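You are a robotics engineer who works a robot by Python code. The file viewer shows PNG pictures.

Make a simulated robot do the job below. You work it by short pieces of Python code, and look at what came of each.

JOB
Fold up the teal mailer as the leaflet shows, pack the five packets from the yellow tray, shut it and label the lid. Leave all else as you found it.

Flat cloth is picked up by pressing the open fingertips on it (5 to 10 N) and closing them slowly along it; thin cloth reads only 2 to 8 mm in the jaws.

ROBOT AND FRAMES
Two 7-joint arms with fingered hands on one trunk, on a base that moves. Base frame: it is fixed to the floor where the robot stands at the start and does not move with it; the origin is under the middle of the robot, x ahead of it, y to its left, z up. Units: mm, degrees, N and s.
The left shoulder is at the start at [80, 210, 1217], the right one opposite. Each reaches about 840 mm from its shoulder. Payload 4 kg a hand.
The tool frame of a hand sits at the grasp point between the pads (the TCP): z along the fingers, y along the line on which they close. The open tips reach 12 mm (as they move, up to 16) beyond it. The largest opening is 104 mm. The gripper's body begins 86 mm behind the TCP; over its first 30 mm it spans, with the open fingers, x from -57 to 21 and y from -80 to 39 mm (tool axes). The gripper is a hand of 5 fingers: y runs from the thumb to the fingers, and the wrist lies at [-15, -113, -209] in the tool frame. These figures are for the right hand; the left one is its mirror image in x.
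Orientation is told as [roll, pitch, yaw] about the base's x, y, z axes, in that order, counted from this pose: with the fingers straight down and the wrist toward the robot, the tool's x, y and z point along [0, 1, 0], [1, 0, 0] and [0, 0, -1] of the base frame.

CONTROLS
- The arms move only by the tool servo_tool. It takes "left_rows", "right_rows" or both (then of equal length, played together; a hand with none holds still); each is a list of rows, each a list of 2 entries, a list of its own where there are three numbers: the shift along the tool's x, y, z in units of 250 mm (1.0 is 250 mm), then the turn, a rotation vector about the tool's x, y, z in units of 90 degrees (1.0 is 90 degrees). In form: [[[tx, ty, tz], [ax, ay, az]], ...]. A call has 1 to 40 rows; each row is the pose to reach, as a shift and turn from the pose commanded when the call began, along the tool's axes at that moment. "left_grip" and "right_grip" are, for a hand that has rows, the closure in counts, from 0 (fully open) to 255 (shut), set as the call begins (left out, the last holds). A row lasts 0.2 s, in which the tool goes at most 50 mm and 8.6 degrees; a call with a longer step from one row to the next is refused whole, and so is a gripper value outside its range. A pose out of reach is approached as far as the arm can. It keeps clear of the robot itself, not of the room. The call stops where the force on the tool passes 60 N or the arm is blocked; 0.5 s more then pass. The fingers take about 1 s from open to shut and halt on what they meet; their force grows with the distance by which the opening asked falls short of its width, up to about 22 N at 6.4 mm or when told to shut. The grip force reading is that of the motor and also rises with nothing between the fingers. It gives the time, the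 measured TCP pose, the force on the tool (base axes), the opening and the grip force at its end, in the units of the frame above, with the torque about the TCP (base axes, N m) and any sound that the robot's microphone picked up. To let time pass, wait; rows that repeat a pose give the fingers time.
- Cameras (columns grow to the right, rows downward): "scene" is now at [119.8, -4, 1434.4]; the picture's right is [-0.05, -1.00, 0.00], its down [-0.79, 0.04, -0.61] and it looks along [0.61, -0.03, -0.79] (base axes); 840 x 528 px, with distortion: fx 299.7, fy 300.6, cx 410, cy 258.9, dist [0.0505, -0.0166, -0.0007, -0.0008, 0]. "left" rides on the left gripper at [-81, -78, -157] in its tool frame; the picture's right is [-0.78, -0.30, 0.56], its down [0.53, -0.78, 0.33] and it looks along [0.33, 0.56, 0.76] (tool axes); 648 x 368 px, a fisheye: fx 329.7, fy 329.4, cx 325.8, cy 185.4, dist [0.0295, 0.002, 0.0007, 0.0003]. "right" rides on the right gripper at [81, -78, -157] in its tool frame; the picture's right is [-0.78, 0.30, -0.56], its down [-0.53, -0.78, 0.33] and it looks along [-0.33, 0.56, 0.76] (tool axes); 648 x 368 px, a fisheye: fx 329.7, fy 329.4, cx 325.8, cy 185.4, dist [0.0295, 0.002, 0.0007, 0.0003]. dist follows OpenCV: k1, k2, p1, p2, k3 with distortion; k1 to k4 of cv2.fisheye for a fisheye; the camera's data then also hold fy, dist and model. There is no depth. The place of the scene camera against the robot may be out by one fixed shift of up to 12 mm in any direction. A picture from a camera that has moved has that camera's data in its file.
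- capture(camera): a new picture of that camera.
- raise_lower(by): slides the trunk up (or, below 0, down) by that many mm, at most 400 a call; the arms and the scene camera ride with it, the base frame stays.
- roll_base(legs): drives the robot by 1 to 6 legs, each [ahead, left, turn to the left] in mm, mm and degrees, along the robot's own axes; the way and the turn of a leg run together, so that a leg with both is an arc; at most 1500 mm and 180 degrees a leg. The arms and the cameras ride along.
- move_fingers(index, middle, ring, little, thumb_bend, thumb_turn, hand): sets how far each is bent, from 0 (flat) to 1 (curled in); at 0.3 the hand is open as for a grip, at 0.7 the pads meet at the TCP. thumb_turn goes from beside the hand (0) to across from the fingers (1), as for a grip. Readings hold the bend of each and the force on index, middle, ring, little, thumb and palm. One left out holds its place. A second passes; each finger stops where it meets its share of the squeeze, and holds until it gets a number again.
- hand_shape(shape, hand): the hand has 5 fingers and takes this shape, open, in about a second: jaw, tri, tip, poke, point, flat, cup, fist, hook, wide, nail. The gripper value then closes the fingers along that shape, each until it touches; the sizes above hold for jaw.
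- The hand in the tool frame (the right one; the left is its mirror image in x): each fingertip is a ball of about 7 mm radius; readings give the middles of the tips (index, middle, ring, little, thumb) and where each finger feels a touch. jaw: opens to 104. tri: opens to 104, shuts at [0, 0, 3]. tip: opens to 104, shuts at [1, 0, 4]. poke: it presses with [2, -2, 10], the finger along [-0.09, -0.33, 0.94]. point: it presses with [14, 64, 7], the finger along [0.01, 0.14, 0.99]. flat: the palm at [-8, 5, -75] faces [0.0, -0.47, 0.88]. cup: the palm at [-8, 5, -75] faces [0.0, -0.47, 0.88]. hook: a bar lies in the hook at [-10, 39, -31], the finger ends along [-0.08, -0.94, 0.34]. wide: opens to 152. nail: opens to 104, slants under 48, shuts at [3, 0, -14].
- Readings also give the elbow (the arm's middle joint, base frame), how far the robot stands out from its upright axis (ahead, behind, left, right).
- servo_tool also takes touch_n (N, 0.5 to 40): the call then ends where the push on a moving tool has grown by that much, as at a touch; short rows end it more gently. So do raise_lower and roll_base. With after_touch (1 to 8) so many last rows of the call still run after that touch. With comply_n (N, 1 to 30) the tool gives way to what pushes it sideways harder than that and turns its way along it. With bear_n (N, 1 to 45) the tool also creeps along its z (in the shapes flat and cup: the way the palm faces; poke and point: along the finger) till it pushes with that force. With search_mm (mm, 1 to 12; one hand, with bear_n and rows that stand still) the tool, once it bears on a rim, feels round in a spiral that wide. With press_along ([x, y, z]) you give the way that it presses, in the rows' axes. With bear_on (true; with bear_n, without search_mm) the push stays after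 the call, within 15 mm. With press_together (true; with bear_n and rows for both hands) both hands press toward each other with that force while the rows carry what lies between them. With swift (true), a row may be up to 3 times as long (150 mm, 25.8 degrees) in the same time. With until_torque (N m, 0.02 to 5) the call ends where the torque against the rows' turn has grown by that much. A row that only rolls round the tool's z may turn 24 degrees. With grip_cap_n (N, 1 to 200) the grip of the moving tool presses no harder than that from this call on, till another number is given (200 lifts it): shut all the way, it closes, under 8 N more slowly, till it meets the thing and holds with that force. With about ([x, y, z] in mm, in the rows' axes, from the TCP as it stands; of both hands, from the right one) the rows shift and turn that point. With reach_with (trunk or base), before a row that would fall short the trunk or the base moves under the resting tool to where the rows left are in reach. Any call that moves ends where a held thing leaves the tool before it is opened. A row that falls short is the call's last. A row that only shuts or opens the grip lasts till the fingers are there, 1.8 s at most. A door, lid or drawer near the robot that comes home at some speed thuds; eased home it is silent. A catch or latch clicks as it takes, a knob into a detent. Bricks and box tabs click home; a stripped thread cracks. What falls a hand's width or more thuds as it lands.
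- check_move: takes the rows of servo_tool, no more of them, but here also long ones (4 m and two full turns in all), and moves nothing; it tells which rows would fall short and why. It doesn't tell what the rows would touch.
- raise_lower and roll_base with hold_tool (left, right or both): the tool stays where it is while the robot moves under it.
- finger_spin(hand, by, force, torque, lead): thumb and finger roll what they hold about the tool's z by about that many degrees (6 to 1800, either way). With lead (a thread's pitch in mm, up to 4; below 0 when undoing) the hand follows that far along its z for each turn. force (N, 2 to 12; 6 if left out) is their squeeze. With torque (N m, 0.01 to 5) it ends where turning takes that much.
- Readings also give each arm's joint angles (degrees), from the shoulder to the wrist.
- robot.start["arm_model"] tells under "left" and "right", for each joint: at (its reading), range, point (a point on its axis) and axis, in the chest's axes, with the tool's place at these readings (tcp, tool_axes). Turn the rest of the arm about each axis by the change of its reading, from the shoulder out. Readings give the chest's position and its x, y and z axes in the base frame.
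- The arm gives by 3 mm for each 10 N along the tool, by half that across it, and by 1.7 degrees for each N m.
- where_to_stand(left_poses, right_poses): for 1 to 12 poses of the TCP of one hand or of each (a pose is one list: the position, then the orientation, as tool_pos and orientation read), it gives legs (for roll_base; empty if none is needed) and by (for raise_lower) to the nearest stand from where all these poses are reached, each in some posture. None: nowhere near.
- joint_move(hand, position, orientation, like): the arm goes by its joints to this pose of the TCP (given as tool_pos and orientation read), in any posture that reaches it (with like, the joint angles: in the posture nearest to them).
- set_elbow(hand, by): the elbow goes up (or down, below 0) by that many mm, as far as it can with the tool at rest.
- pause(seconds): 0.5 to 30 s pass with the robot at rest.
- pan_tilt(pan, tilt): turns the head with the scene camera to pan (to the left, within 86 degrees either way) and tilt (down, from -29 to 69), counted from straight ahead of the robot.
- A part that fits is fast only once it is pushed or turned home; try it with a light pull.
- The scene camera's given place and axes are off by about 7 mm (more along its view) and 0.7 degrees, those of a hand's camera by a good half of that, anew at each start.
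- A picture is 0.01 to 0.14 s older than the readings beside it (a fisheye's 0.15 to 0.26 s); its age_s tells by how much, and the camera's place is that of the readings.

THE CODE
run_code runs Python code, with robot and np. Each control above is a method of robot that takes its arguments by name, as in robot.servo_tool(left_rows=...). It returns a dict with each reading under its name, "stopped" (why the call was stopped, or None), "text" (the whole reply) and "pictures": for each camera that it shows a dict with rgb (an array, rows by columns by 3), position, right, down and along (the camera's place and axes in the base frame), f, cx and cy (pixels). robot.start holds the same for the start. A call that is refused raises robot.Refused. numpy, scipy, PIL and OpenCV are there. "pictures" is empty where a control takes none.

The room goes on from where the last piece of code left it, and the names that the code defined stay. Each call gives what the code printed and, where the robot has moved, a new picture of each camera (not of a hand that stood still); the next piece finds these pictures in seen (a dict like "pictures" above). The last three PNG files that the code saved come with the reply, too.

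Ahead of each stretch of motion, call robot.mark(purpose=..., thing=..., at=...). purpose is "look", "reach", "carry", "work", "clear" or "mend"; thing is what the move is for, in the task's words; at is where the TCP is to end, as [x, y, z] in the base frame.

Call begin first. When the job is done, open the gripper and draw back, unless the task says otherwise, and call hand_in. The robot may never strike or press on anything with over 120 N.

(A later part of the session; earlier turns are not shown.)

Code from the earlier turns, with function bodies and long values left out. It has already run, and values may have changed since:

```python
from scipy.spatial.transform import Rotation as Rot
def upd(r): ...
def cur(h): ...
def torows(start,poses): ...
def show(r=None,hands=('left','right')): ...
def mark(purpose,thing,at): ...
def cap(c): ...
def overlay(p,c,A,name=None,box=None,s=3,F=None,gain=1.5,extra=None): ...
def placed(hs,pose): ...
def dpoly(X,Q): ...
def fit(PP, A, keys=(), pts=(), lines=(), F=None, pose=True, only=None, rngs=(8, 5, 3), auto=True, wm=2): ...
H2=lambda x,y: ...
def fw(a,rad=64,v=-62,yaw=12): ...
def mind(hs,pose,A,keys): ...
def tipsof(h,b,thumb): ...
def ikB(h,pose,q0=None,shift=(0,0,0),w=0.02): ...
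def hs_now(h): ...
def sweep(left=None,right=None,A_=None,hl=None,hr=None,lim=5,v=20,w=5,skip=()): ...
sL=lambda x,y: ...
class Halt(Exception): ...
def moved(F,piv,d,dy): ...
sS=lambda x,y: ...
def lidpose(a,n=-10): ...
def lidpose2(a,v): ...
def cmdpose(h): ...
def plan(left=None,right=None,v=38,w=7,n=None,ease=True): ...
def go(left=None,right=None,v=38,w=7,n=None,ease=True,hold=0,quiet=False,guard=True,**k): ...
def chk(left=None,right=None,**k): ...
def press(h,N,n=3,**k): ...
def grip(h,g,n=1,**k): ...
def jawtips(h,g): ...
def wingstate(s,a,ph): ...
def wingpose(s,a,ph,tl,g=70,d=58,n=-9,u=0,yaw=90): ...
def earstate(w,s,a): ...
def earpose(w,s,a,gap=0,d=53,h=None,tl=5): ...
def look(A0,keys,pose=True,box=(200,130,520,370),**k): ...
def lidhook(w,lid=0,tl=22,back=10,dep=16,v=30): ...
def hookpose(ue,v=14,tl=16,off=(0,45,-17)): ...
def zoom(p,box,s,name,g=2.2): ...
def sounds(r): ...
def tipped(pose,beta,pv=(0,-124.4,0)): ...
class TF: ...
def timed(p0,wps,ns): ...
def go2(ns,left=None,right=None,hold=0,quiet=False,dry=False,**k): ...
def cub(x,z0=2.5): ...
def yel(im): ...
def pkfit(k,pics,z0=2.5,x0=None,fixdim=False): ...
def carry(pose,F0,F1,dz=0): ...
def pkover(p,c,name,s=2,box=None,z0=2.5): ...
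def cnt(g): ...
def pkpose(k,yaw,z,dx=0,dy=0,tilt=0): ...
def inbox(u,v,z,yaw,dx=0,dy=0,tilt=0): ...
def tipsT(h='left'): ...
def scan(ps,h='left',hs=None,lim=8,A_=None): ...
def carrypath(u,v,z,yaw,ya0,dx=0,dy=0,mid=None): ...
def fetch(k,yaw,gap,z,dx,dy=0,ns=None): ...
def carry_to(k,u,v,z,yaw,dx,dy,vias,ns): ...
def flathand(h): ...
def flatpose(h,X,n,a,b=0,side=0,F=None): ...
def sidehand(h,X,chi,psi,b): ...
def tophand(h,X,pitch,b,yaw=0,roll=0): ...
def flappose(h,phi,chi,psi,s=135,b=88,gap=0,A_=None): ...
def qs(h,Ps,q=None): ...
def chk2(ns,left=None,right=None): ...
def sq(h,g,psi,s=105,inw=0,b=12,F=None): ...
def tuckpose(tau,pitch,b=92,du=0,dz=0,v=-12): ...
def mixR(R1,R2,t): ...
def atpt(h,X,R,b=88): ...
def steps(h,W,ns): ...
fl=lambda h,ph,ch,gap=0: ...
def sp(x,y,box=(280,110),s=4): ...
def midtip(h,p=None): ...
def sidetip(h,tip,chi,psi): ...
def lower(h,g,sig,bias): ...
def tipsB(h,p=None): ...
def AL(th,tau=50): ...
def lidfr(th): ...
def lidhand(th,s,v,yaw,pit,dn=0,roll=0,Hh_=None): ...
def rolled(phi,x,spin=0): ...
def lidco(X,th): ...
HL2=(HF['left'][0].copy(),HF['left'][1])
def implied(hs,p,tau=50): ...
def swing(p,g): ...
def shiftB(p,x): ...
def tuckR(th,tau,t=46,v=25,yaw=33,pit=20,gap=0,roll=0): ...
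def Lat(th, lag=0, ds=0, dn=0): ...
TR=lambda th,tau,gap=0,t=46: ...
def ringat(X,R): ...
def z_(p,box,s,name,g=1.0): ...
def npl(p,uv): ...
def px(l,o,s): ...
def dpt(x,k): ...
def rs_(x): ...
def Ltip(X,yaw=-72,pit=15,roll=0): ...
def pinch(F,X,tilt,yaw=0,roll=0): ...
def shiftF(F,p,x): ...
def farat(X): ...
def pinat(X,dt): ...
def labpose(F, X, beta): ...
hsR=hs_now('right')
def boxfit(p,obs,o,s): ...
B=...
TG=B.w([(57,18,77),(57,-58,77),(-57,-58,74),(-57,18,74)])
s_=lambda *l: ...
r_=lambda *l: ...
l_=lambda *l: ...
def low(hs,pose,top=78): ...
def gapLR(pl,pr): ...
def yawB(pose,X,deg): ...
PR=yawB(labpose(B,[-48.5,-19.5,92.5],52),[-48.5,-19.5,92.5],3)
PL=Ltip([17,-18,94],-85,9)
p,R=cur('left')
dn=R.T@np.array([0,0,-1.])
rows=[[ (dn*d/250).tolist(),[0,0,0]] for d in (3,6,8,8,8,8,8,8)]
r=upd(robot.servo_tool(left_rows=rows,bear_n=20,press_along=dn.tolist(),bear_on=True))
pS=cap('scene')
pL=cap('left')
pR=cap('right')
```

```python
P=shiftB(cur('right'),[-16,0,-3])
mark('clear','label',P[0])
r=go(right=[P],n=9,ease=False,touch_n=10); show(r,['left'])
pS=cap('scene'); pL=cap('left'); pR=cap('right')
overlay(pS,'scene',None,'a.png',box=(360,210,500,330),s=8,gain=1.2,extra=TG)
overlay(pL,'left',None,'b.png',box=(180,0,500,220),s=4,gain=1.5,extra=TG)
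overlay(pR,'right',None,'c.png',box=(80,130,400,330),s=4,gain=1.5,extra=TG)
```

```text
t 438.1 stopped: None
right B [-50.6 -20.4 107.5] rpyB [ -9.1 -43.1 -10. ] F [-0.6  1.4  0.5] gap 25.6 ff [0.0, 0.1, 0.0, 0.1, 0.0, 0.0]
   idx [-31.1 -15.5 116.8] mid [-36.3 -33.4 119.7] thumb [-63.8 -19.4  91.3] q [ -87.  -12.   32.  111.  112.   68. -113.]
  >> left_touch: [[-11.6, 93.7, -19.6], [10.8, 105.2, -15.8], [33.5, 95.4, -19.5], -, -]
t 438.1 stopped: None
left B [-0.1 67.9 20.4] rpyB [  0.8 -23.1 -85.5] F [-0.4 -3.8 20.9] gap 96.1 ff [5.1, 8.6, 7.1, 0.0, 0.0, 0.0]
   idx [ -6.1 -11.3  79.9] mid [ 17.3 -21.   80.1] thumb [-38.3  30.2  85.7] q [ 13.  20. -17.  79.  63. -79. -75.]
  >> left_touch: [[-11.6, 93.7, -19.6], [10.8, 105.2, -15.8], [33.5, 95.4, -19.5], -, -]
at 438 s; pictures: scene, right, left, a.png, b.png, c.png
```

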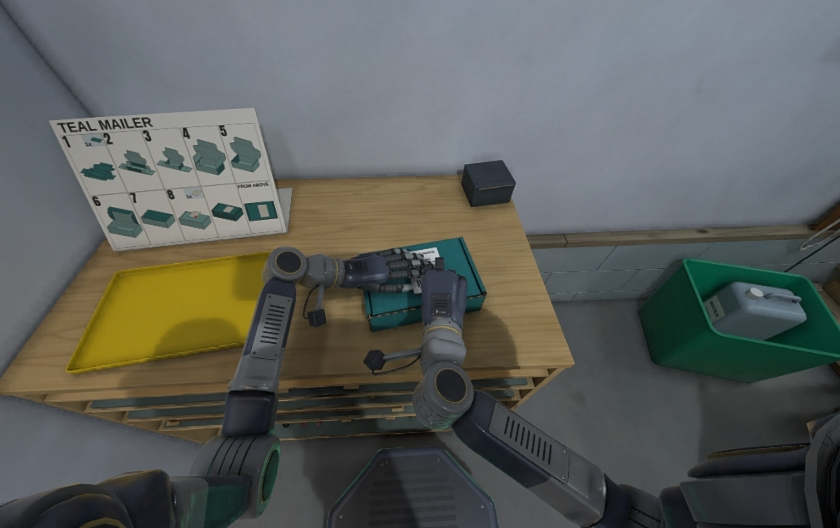

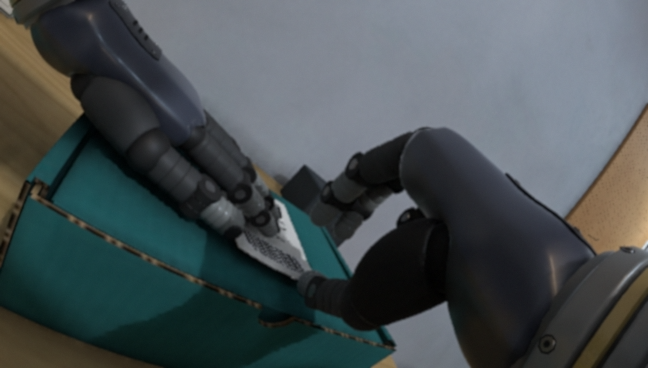

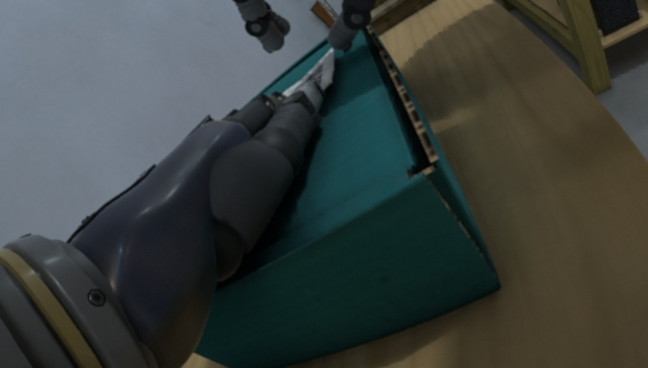

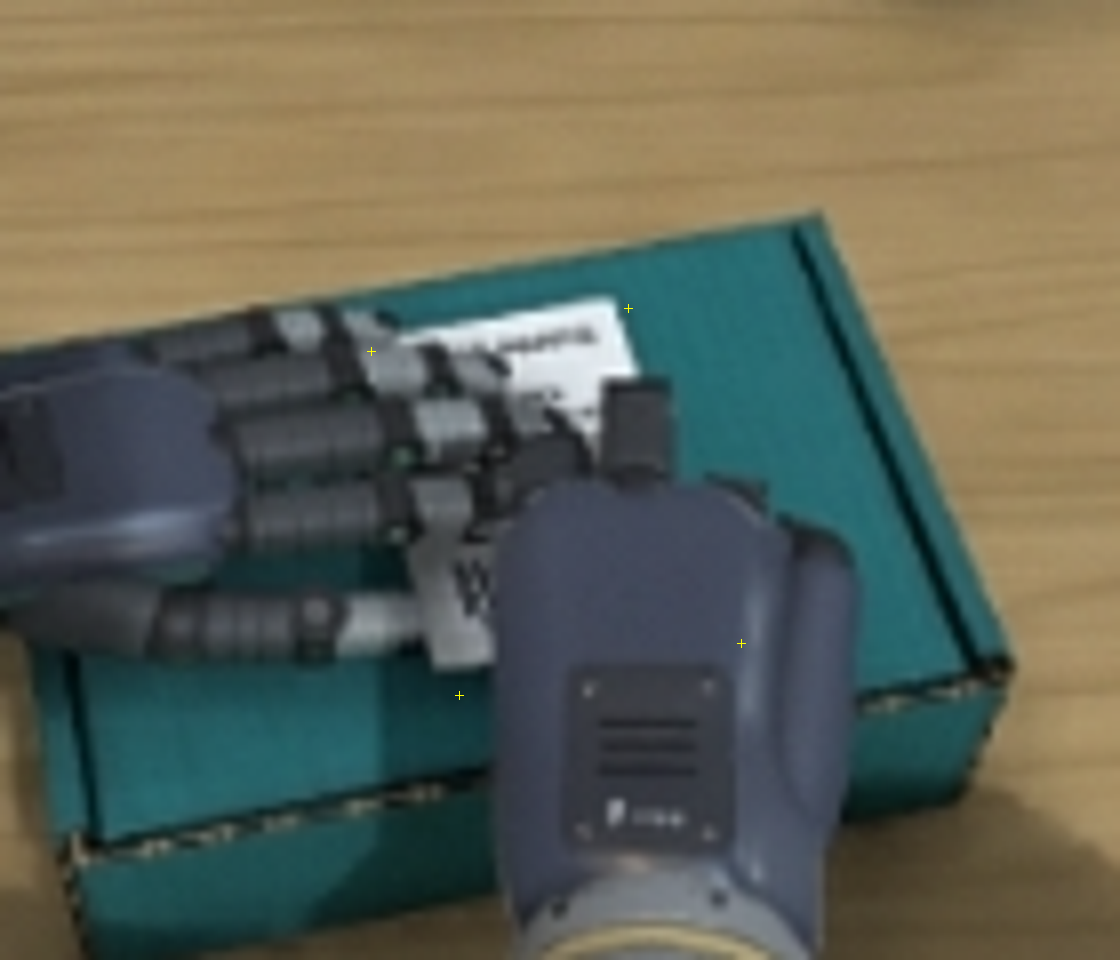

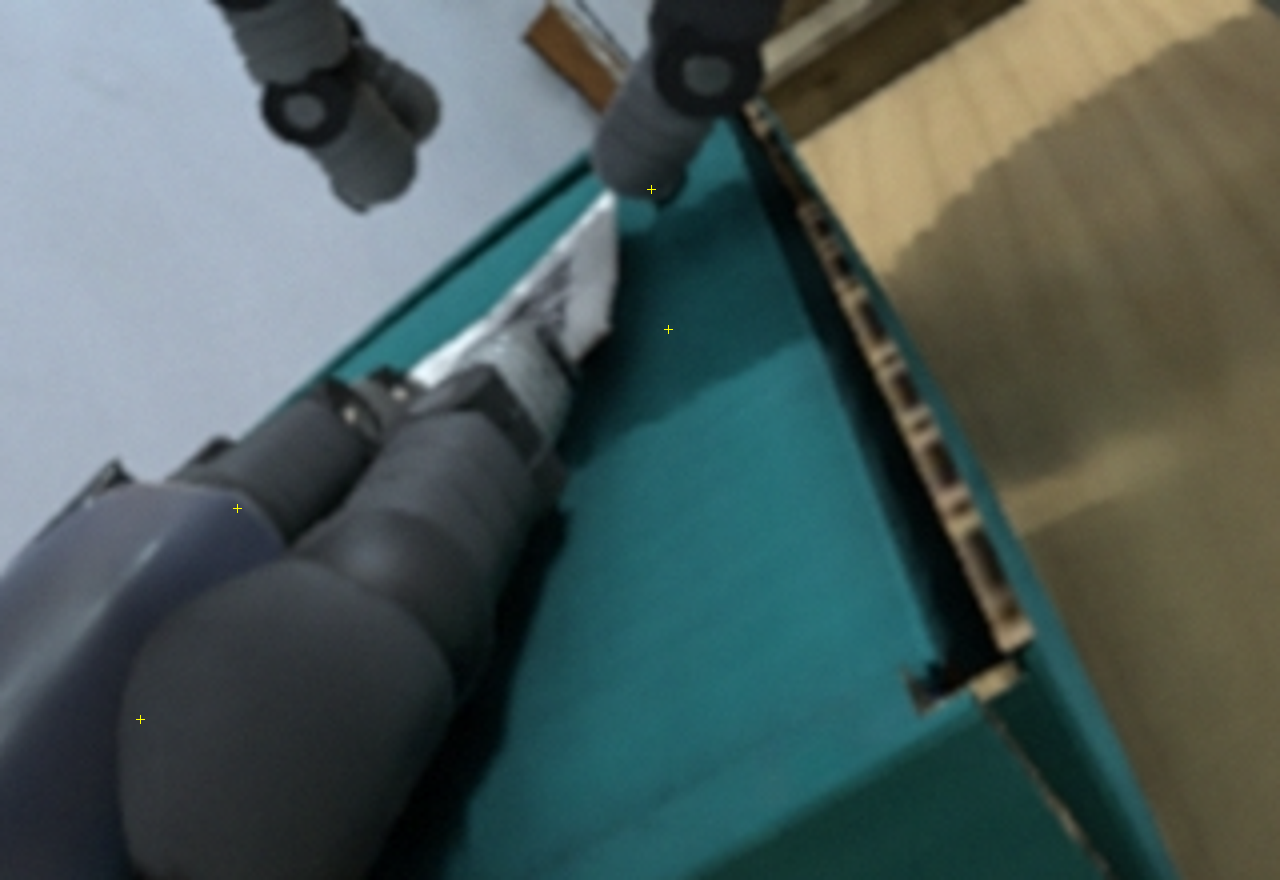

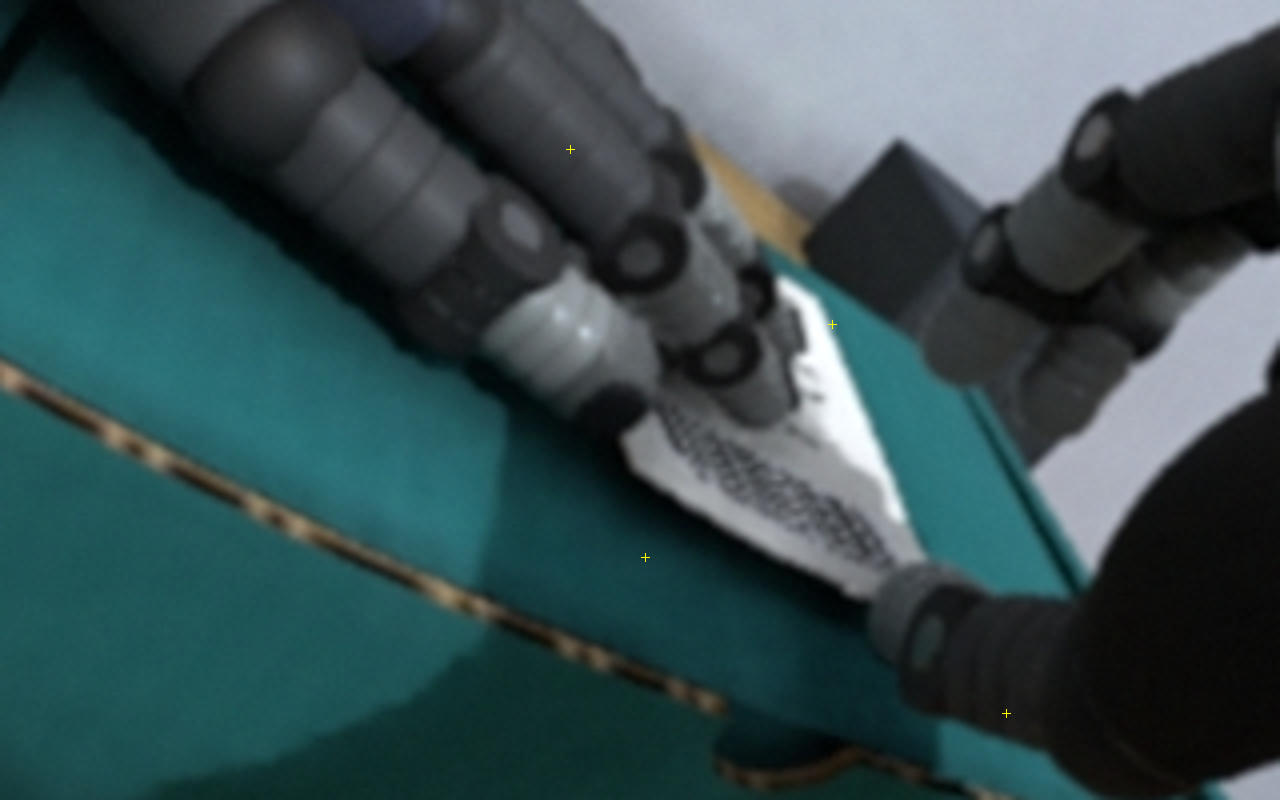

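```python
pr=cur('right'); pl=cur('left')
WR=[shiftB(pr,[-10,-3,22]),shiftB(pr,[-40,-30,55]),shiftB(pr,[-55,-55,62])]
WL=[Ltip([16,-20,97],-85,10),Ltip([-12,-22,98],-86,13),Ltip([-19,-24,91],-86,14)]
steps('left',WL,[3,3,2]); steps('right',WR,[3,3,2])
print(low(HL2,WL[-1]))
mark('work','label',WL[-1][0])
r=go2([3,3,2],left=WL,right=WR)
pS=cap('scene'); pL=cap('left'); pR=cap('right')
overlay(pS,'scene',None,'a.png',box=(360,210,500,330),s=8,gain=1.2,extra=TG)
overlay(pL,'left',None,'b.png',box=(180,0,500,220),s=4,gain=1.5,extra=TG)
overlay(pR,'right',None,'c.png',box=(40,168,360,368),s=4,gain=1.5,extra=TG)
```

```text
[(8, np.float64(0.4)), (15, np.float64(0.8)), (10, np.float64(0.9)), (7, np.float64(1.0)), (11, np.float64(1.2)), (9, np.float64(0.9)), (5, np.float64(0.7)), (4, np.float64(0.3))]
[(4, np.float64(0.0)), (9, np.float64(0.0)), (11, np.float64(0.0)), (15, np.float64(0.0)), (20, np.float64(0.0)), (18, np.float64(0.0)), (19, np.float64(0.0)), (11, np.float64(0.0))]
{'ring2': [0.0, 1.0, 92.0], 'middle3': [-19.0, -26.0, 84.0], 'middle2': [-20.0, -7.0, 89.0], 'ring3': [3.0, -16.0, 87.0], 'index3': [-41.0, -17.0, 87.0]}
t 440.7 stopped: None
left B [-37.2  74.5  40.7] rpyB [ -0.4 -13.5 -86.1] F [-0.5 -0.4 -0.4] gap 0.0 ff [0.0, 0.0, 0.0, 0.0, 0.0, 0.0]
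   idx [-42.  -13.5  86.8] mid [-20.5 -23.1  83.6] thumb [-74.7  28.8  99.9] q [ 13.  18. -20.  92.  52. -86. -62.]
right B [-105.   -74.3  168.9] rpyB [ -9.1 -43.  -10. ] F [-0.5 -0.  -0.5] gap 25.6 ff [0.1, 0.0, 0.1, 0.0, 0.1, 0.0]
   idx [-85.4 -69.4 178.2] mid [-90.6 -87.3 181.1] thumb [-118.2  -73.3  152.7] q [ -86.  -27.   28.  132.  117.   77. -117.]
at 441 s; pictures: scene, right, left, a.png, b.png, c.png
```

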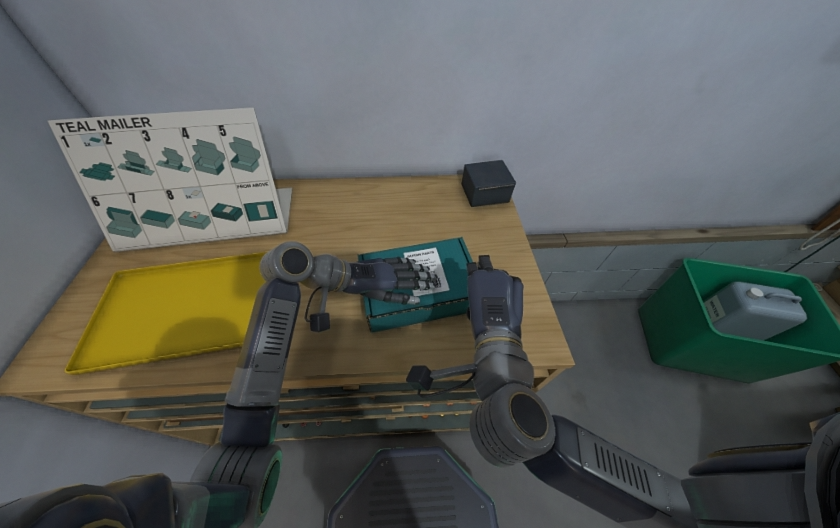

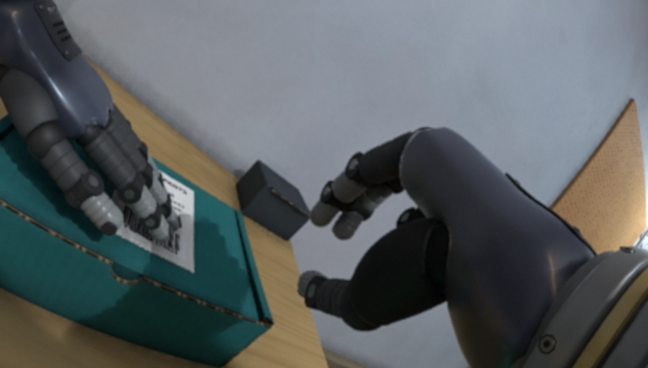

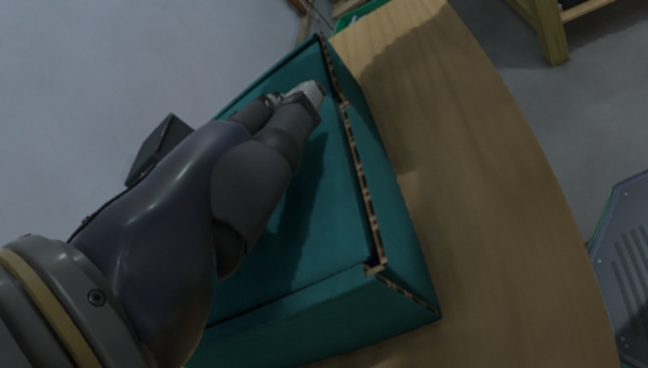

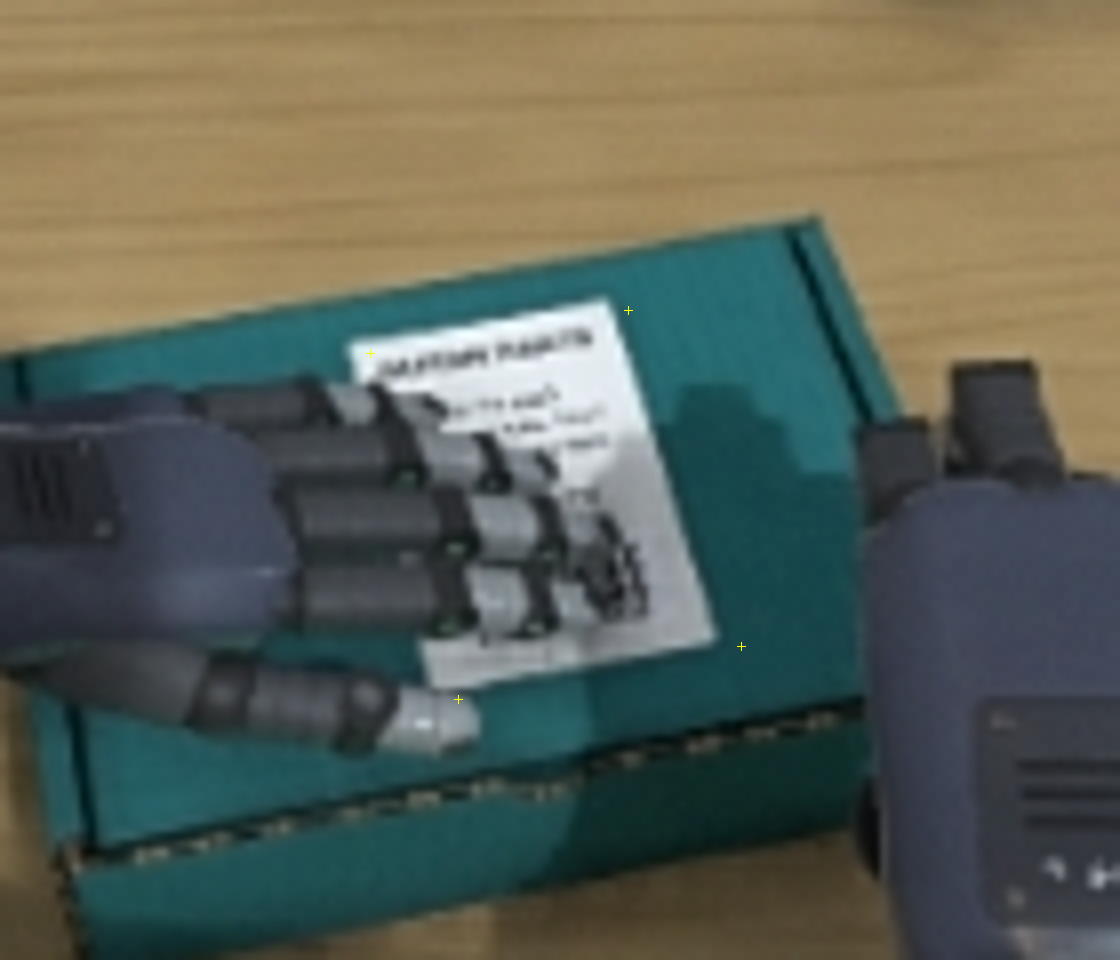

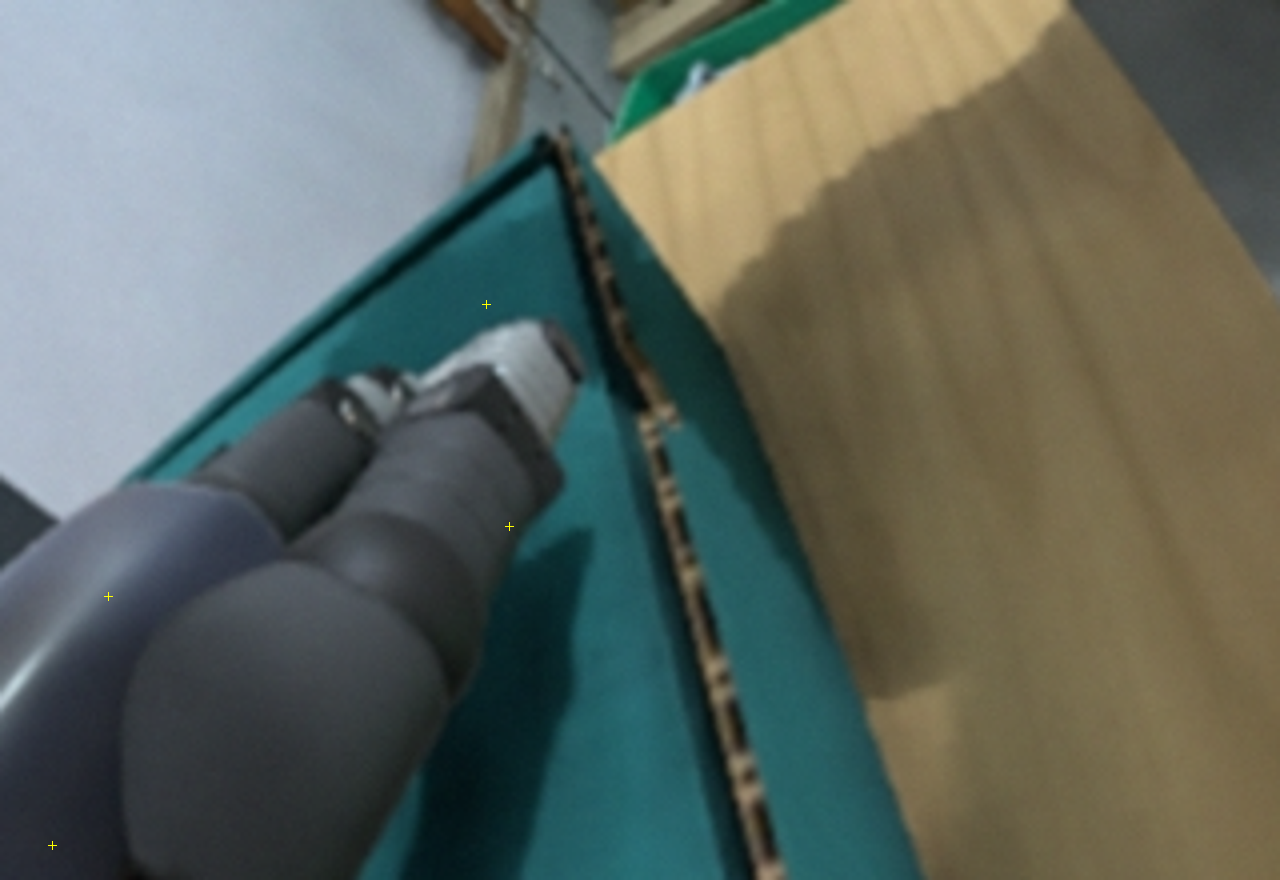

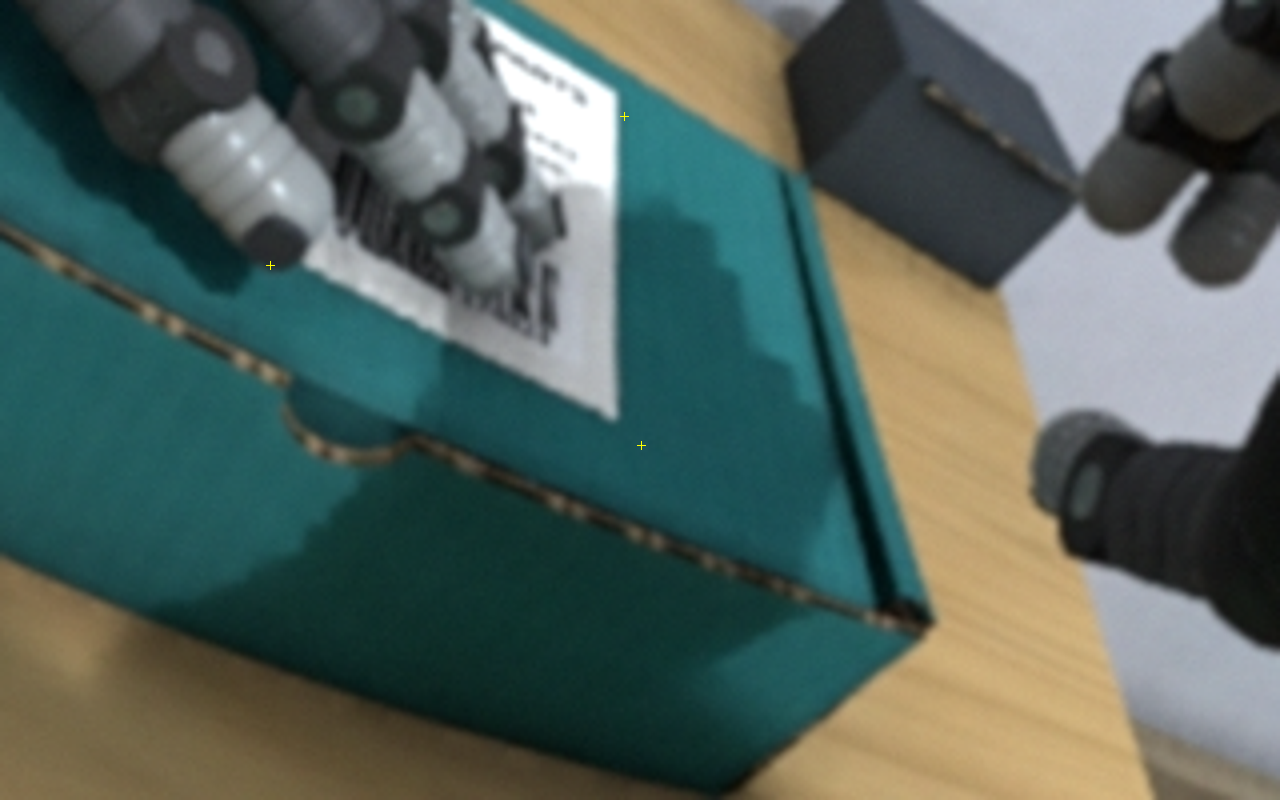

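```python
P=Ltip([-20,-20,81],-86,14,5); print(np.round(tipsB('left',P)))
p,R=cur('left'); dn=R.T@np.array([0,0,-1.])
ps=timed(cmdpose('left'),[P],[3]); ps=ps+[ps[-1]]*7
mark('work','label',P[0]+[0,0,-10])
r=upd(robot.servo_tool(left_rows=torows(cmdpose('left'),ps),bear_n=18,press_along=dn.tolist())); show(r,['left']); print(r['text'][:300])
pS=cap('scene'); pL=cap('left'); pR=cap('right')
overlay(pS,'scene',None,'a.png',box=(360,210,500,330),s=8,gain=1.2,extra=TG)
overlay(pR,'right',None,'c.png',box=(0,130,320,368),s=4,gain=1.5,extra=TG)
```

```text
[[-43. -12.  82.]
 [-21. -22.  81.]
 [  1. -12.  85.]
 [ 21.  13.  95.]
 [-76.  31.  91.]]
t 443.2 stopped: None
left B [-30.5  72.3  25.5] rpyB [  5.5 -17.9 -88.6] F [-1.4 -1.  18.2] gap 0.0 ff [8.2, 8.0, 2.6, 0.1, 0.1, 0.0]
   idx [-42.9 -13.5  78.5] mid [-19.  -23.9  81.1] thumb [-72.6  30.5  83. ] q [ 14.  14. -20.  90.  55. -80. -73.]
  >> left_touch: [[-12.1, 95.7, -22.4], [10.1, 107.4, -16.6], [32.1, 94.7, -19.2], -, -]
time_s: 443.2
left_tool_pos: [616.8, 64.3, 825.5]
left_orientation: [5.5, -17.9, -70.8]
left_force: [-1.0, -1.4, 18.2]
left_mean force: [-1.02, 0.74, 14.79]
left_torque: [-1.52, -0.6, -0.11]
left_finger_gap: 0.0
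left_grasp_force: 0.1
left_shape: flat
left_bend: [0.0, 0.0, 0.01, 0.0, 0.7, 0.01]
left_
at 443 s; pictures: scene, left, a.png, c.png
```

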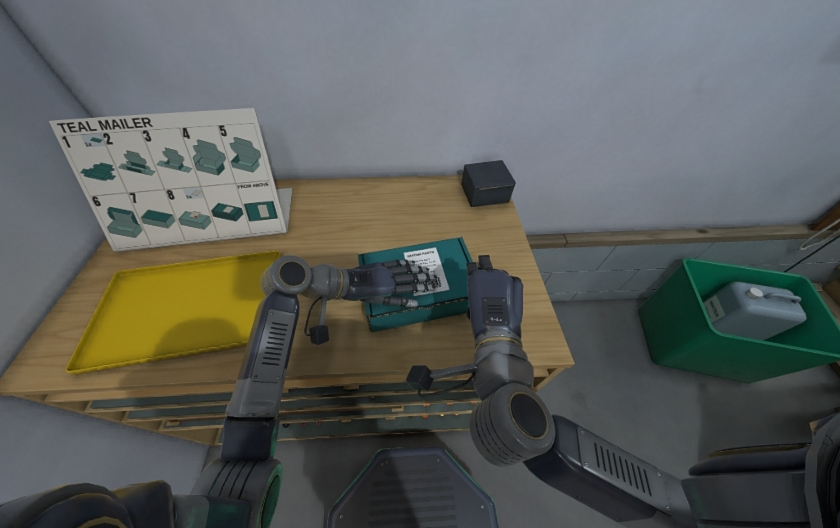

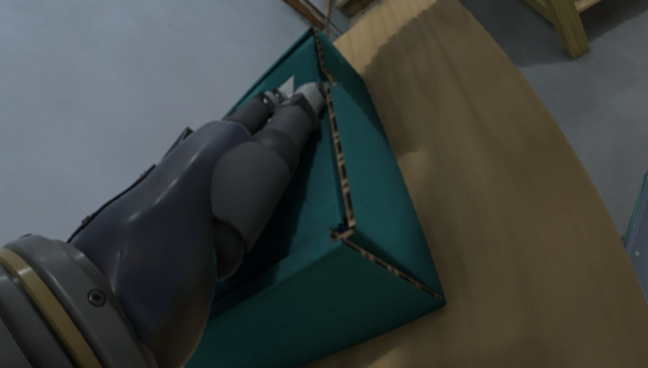

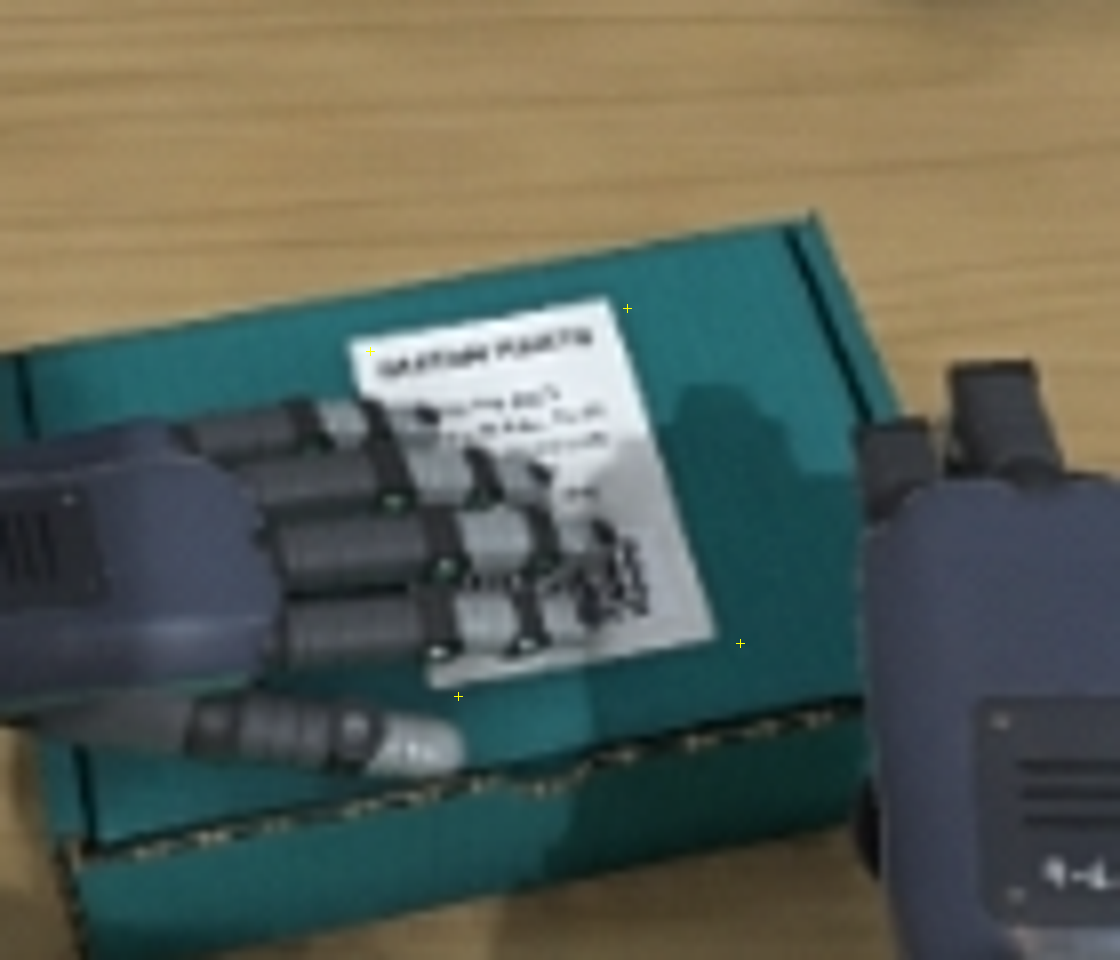

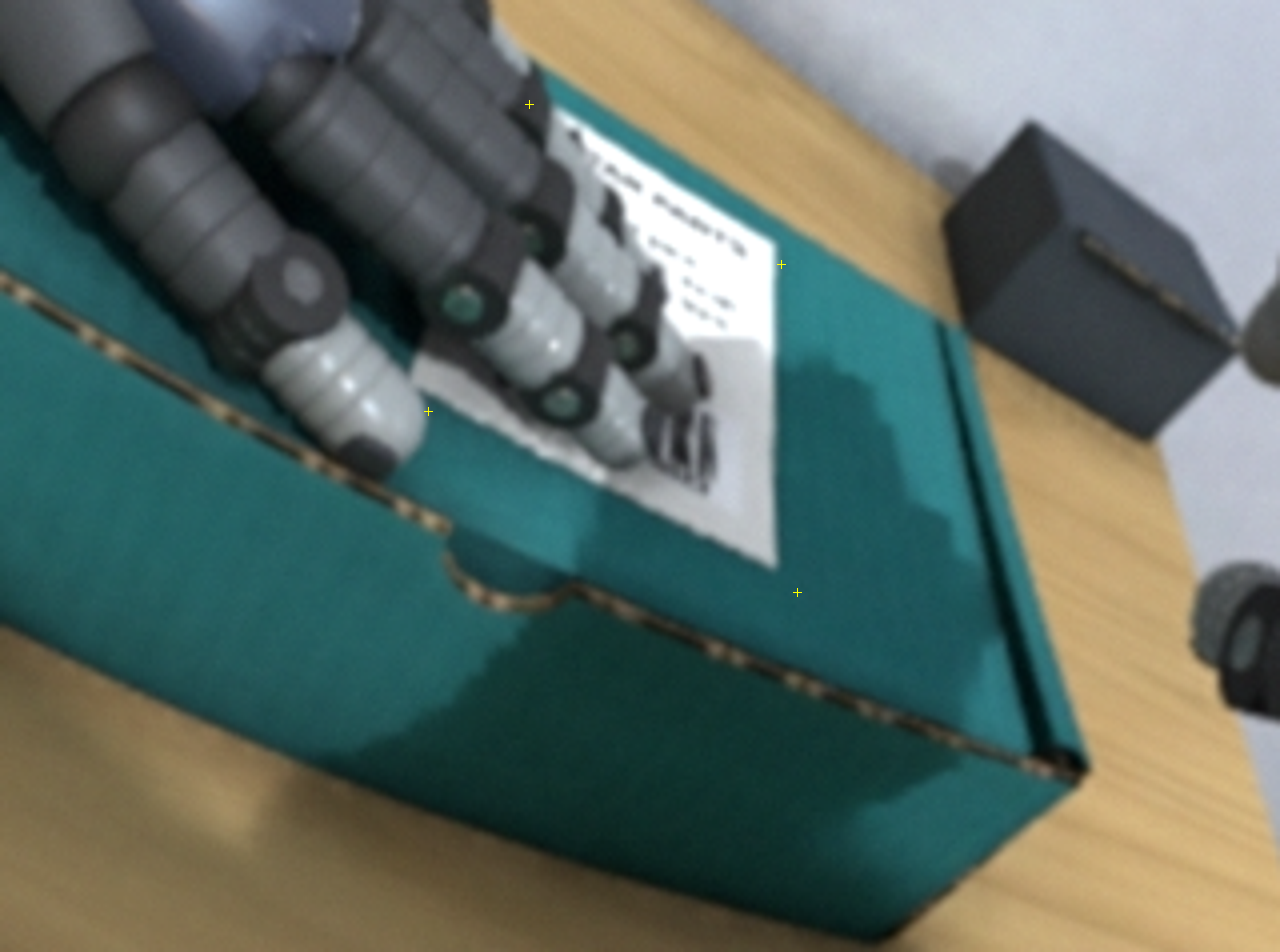

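```python
WL=[Ltip([-17,-22,97],-86,14,4),Ltip([35,-22,101],-84,14,4),Ltip([49,-22,91],-84,14,4)]
steps('left',WL,[3,3,2])
mark('work','label',WL[-1][0]+[0,0,-15])
r=go2([3,3,2],left=WL)
p,R=cur('left'); dn=R.T@np.array([0,0,-1.])
d0=tipsB('left')[1][2]-82.5
rows=[[(dn*d/250).tolist(),[0,0,0]] for d in [d0*.6,d0]+[d0]*7]
r=upd(robot.servo_tool(left_rows=rows,bear_n=18,press_along=dn.tolist())); show(r,['left'])
pS=cap('scene'); pR=cap('right')
overlay(pS,'scene',None,'a.png',box=(360,210,500,330),s=8,gain=1.2,extra=TG)
overlay(pR,'right',None,'c.png',box=(0,130,320,368),s=4,gain=1.5,extra=TG)
```

```text
[(8, np.float64(0.4)), (15, np.float64(0.7)), (10, np.float64(0.5)), (11, np.float64(0.6)), (21, np.float64(0.9)), (17, np.float64(0.5)), (11, np.float64(0.0)), (7, np.float64(0.0))]
t 445.3 stopped: None
left B [31.2 77.6 39.4] rpyB [  3.4 -13.1 -85.9] F [0.  0.  0.6] gap 95.8 ff [0.0, 0.4, 0.0, 0.1, 0.0, 0.0]
   idx [ 24.2 -10.7  85.1] mid [ 47.9 -20.   83.9] thumb [-7.5 29.5 95.2] q [ 11.  28. -19.  79.  54. -82. -67.]
  >> left_touch: [-, [10.6, 104.5, -15.0], -, -, -]
t 447.6 stopped: None
left B [32.9 75.1 27.9] rpyB [  4.2 -17.  -86. ] F [-1.  -1.9 19.1] gap 0.1 ff [8.2, 7.8, 3.3, 0.0, 0.0, 0.1]
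   idx [ 24.6 -11.4  81.2] mid [ 49.  -21.   81.8] thumb [-6.8 30.7 86.1] q [ 12.  26. -18.  77.  57. -79. -72.]
  >> left_touch: [[-12.0, 95.6, -21.8], [11.0, 107.3, -18.4], [33.1, 97.4, -19.9], -, -]
at 448 s; pictures: scene, left, a.png, c.png
```

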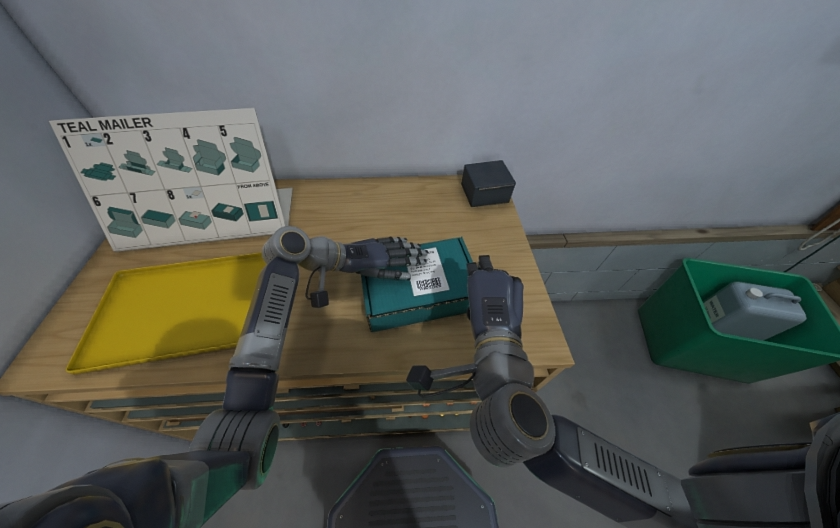

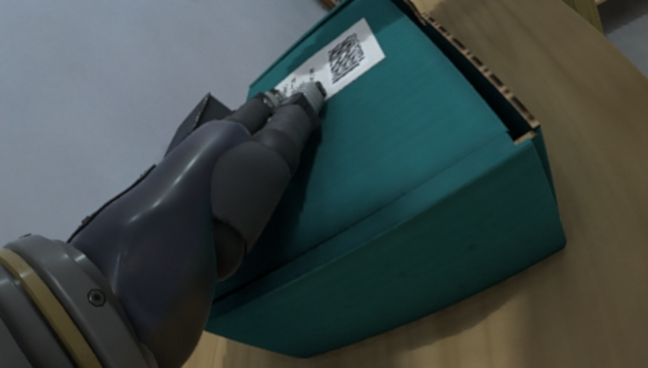

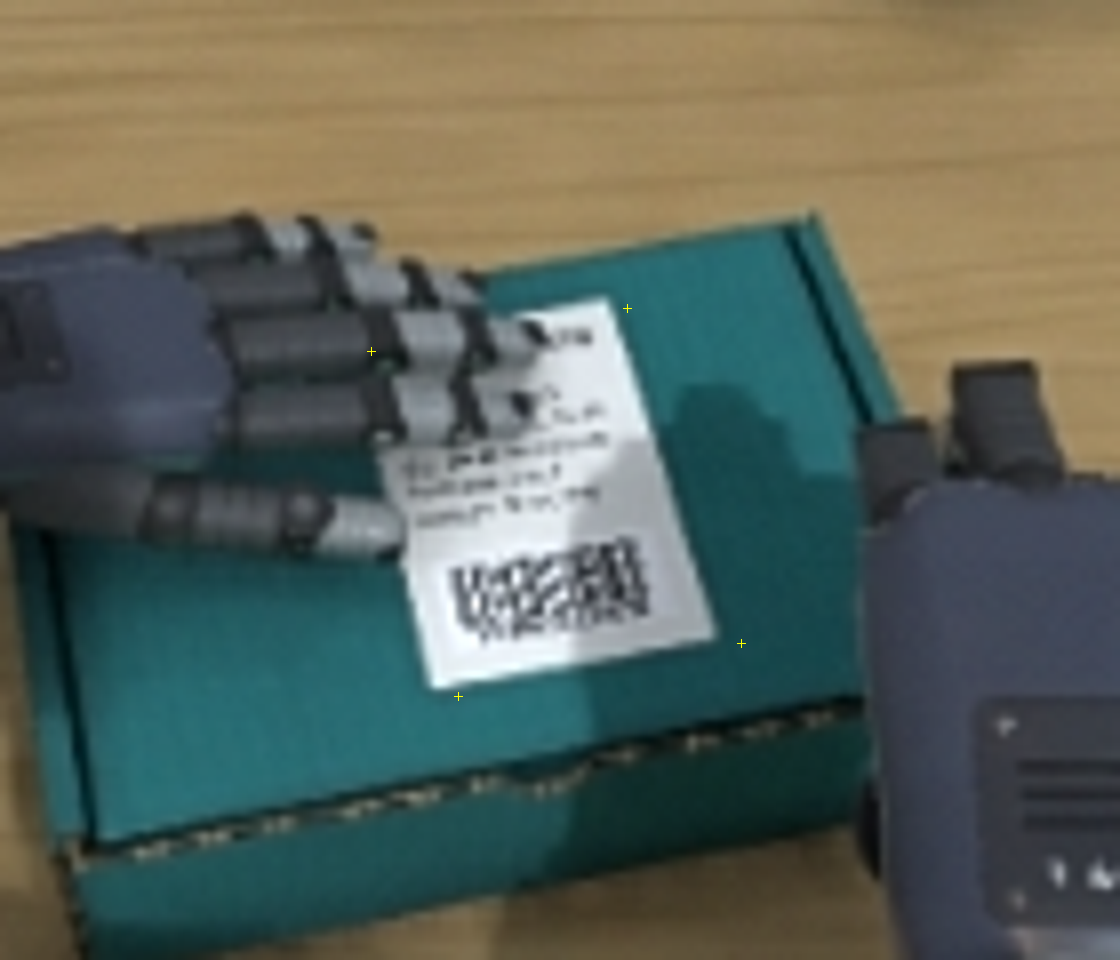

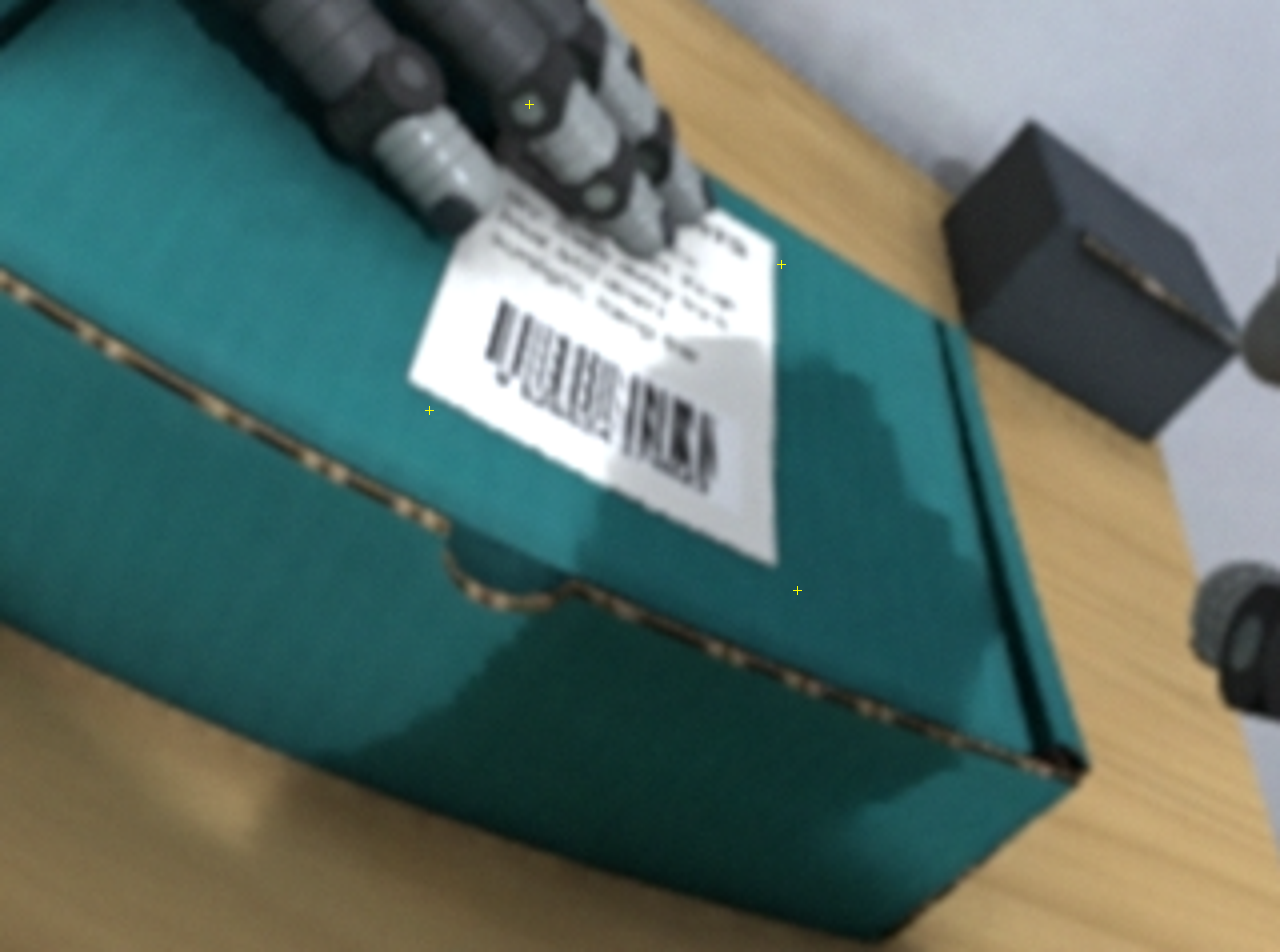

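```python
pr=cur('right')
WL=[Ltip([47,-18,108],-85,14,3),Ltip([10,80,175],-80,14,0),Ltip([-25,150,200],-72,14,0)]
WR=[shiftB(pr,[0,-8,10]),shiftB(pr,[0,-55,40]),shiftB(pr,[0,-85,52])]
ns=[3,4,4]
steps('left',WL,ns); chk2(ns,left=WL,right=WR)
mark('clear','teal mailer',WL[-1][0])
r=go2(ns,left=WL,right=WR,right_grip=0)
pS=cap('scene'); pL=cap('left'); pR=cap('right')
z_(pS,(340,210,510,345),7,'a.png',1.25)
z_(pS,(40,95,300,260),5,'b.png',1.25)
```

```text
[(8, np.float64(0.3)), (17, np.float64(0.6)), (18, np.float64(0.5)), (22, np.float64(0.8)), (35, np.float64(1.7)), (39, np.float64(2.1)), (32, np.float64(2.0)), (27, np.float64(2.2)), (28, np.float64(2.6)), (21, np.float64(2.2)), (9, np.float64(0.9))]
[ 3  7 11] every row is in reach
t 450.2 stopped: None
left B [-65.  239.8 153.1] rpyB [ -0.1 -13.5 -71.9] F [-0.4 -0.9  0.2] gap 0.1 ff [0.0, 0.0, 0.0, 0.1, 0.1, 0.0]
   idx [-48.4 152.8 199.3] mid [-25.4 148.7 196.5] thumb [-90.2 185.6 211.7] q [  32.   20.   -6.  114.   61. -115.  -52.]
right B [-106.3 -160.5  220.2] rpyB [ -9.  -42.9 -10. ] F [ 0.   0.  -0.5] gap 104.0 ff [0.0, 0.0, 0.0, 0.0, 0.0, 0.1]
   idx [ -59.5 -160.6  256.6] mid [ -63.7 -178.2  258.8] thumb [-147.3 -153.6  177.5] q [ -77.  -41.   46.  144.  142.   64. -124.]
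at 450 s; pictures: scene, right, left, a.png, b.png
```

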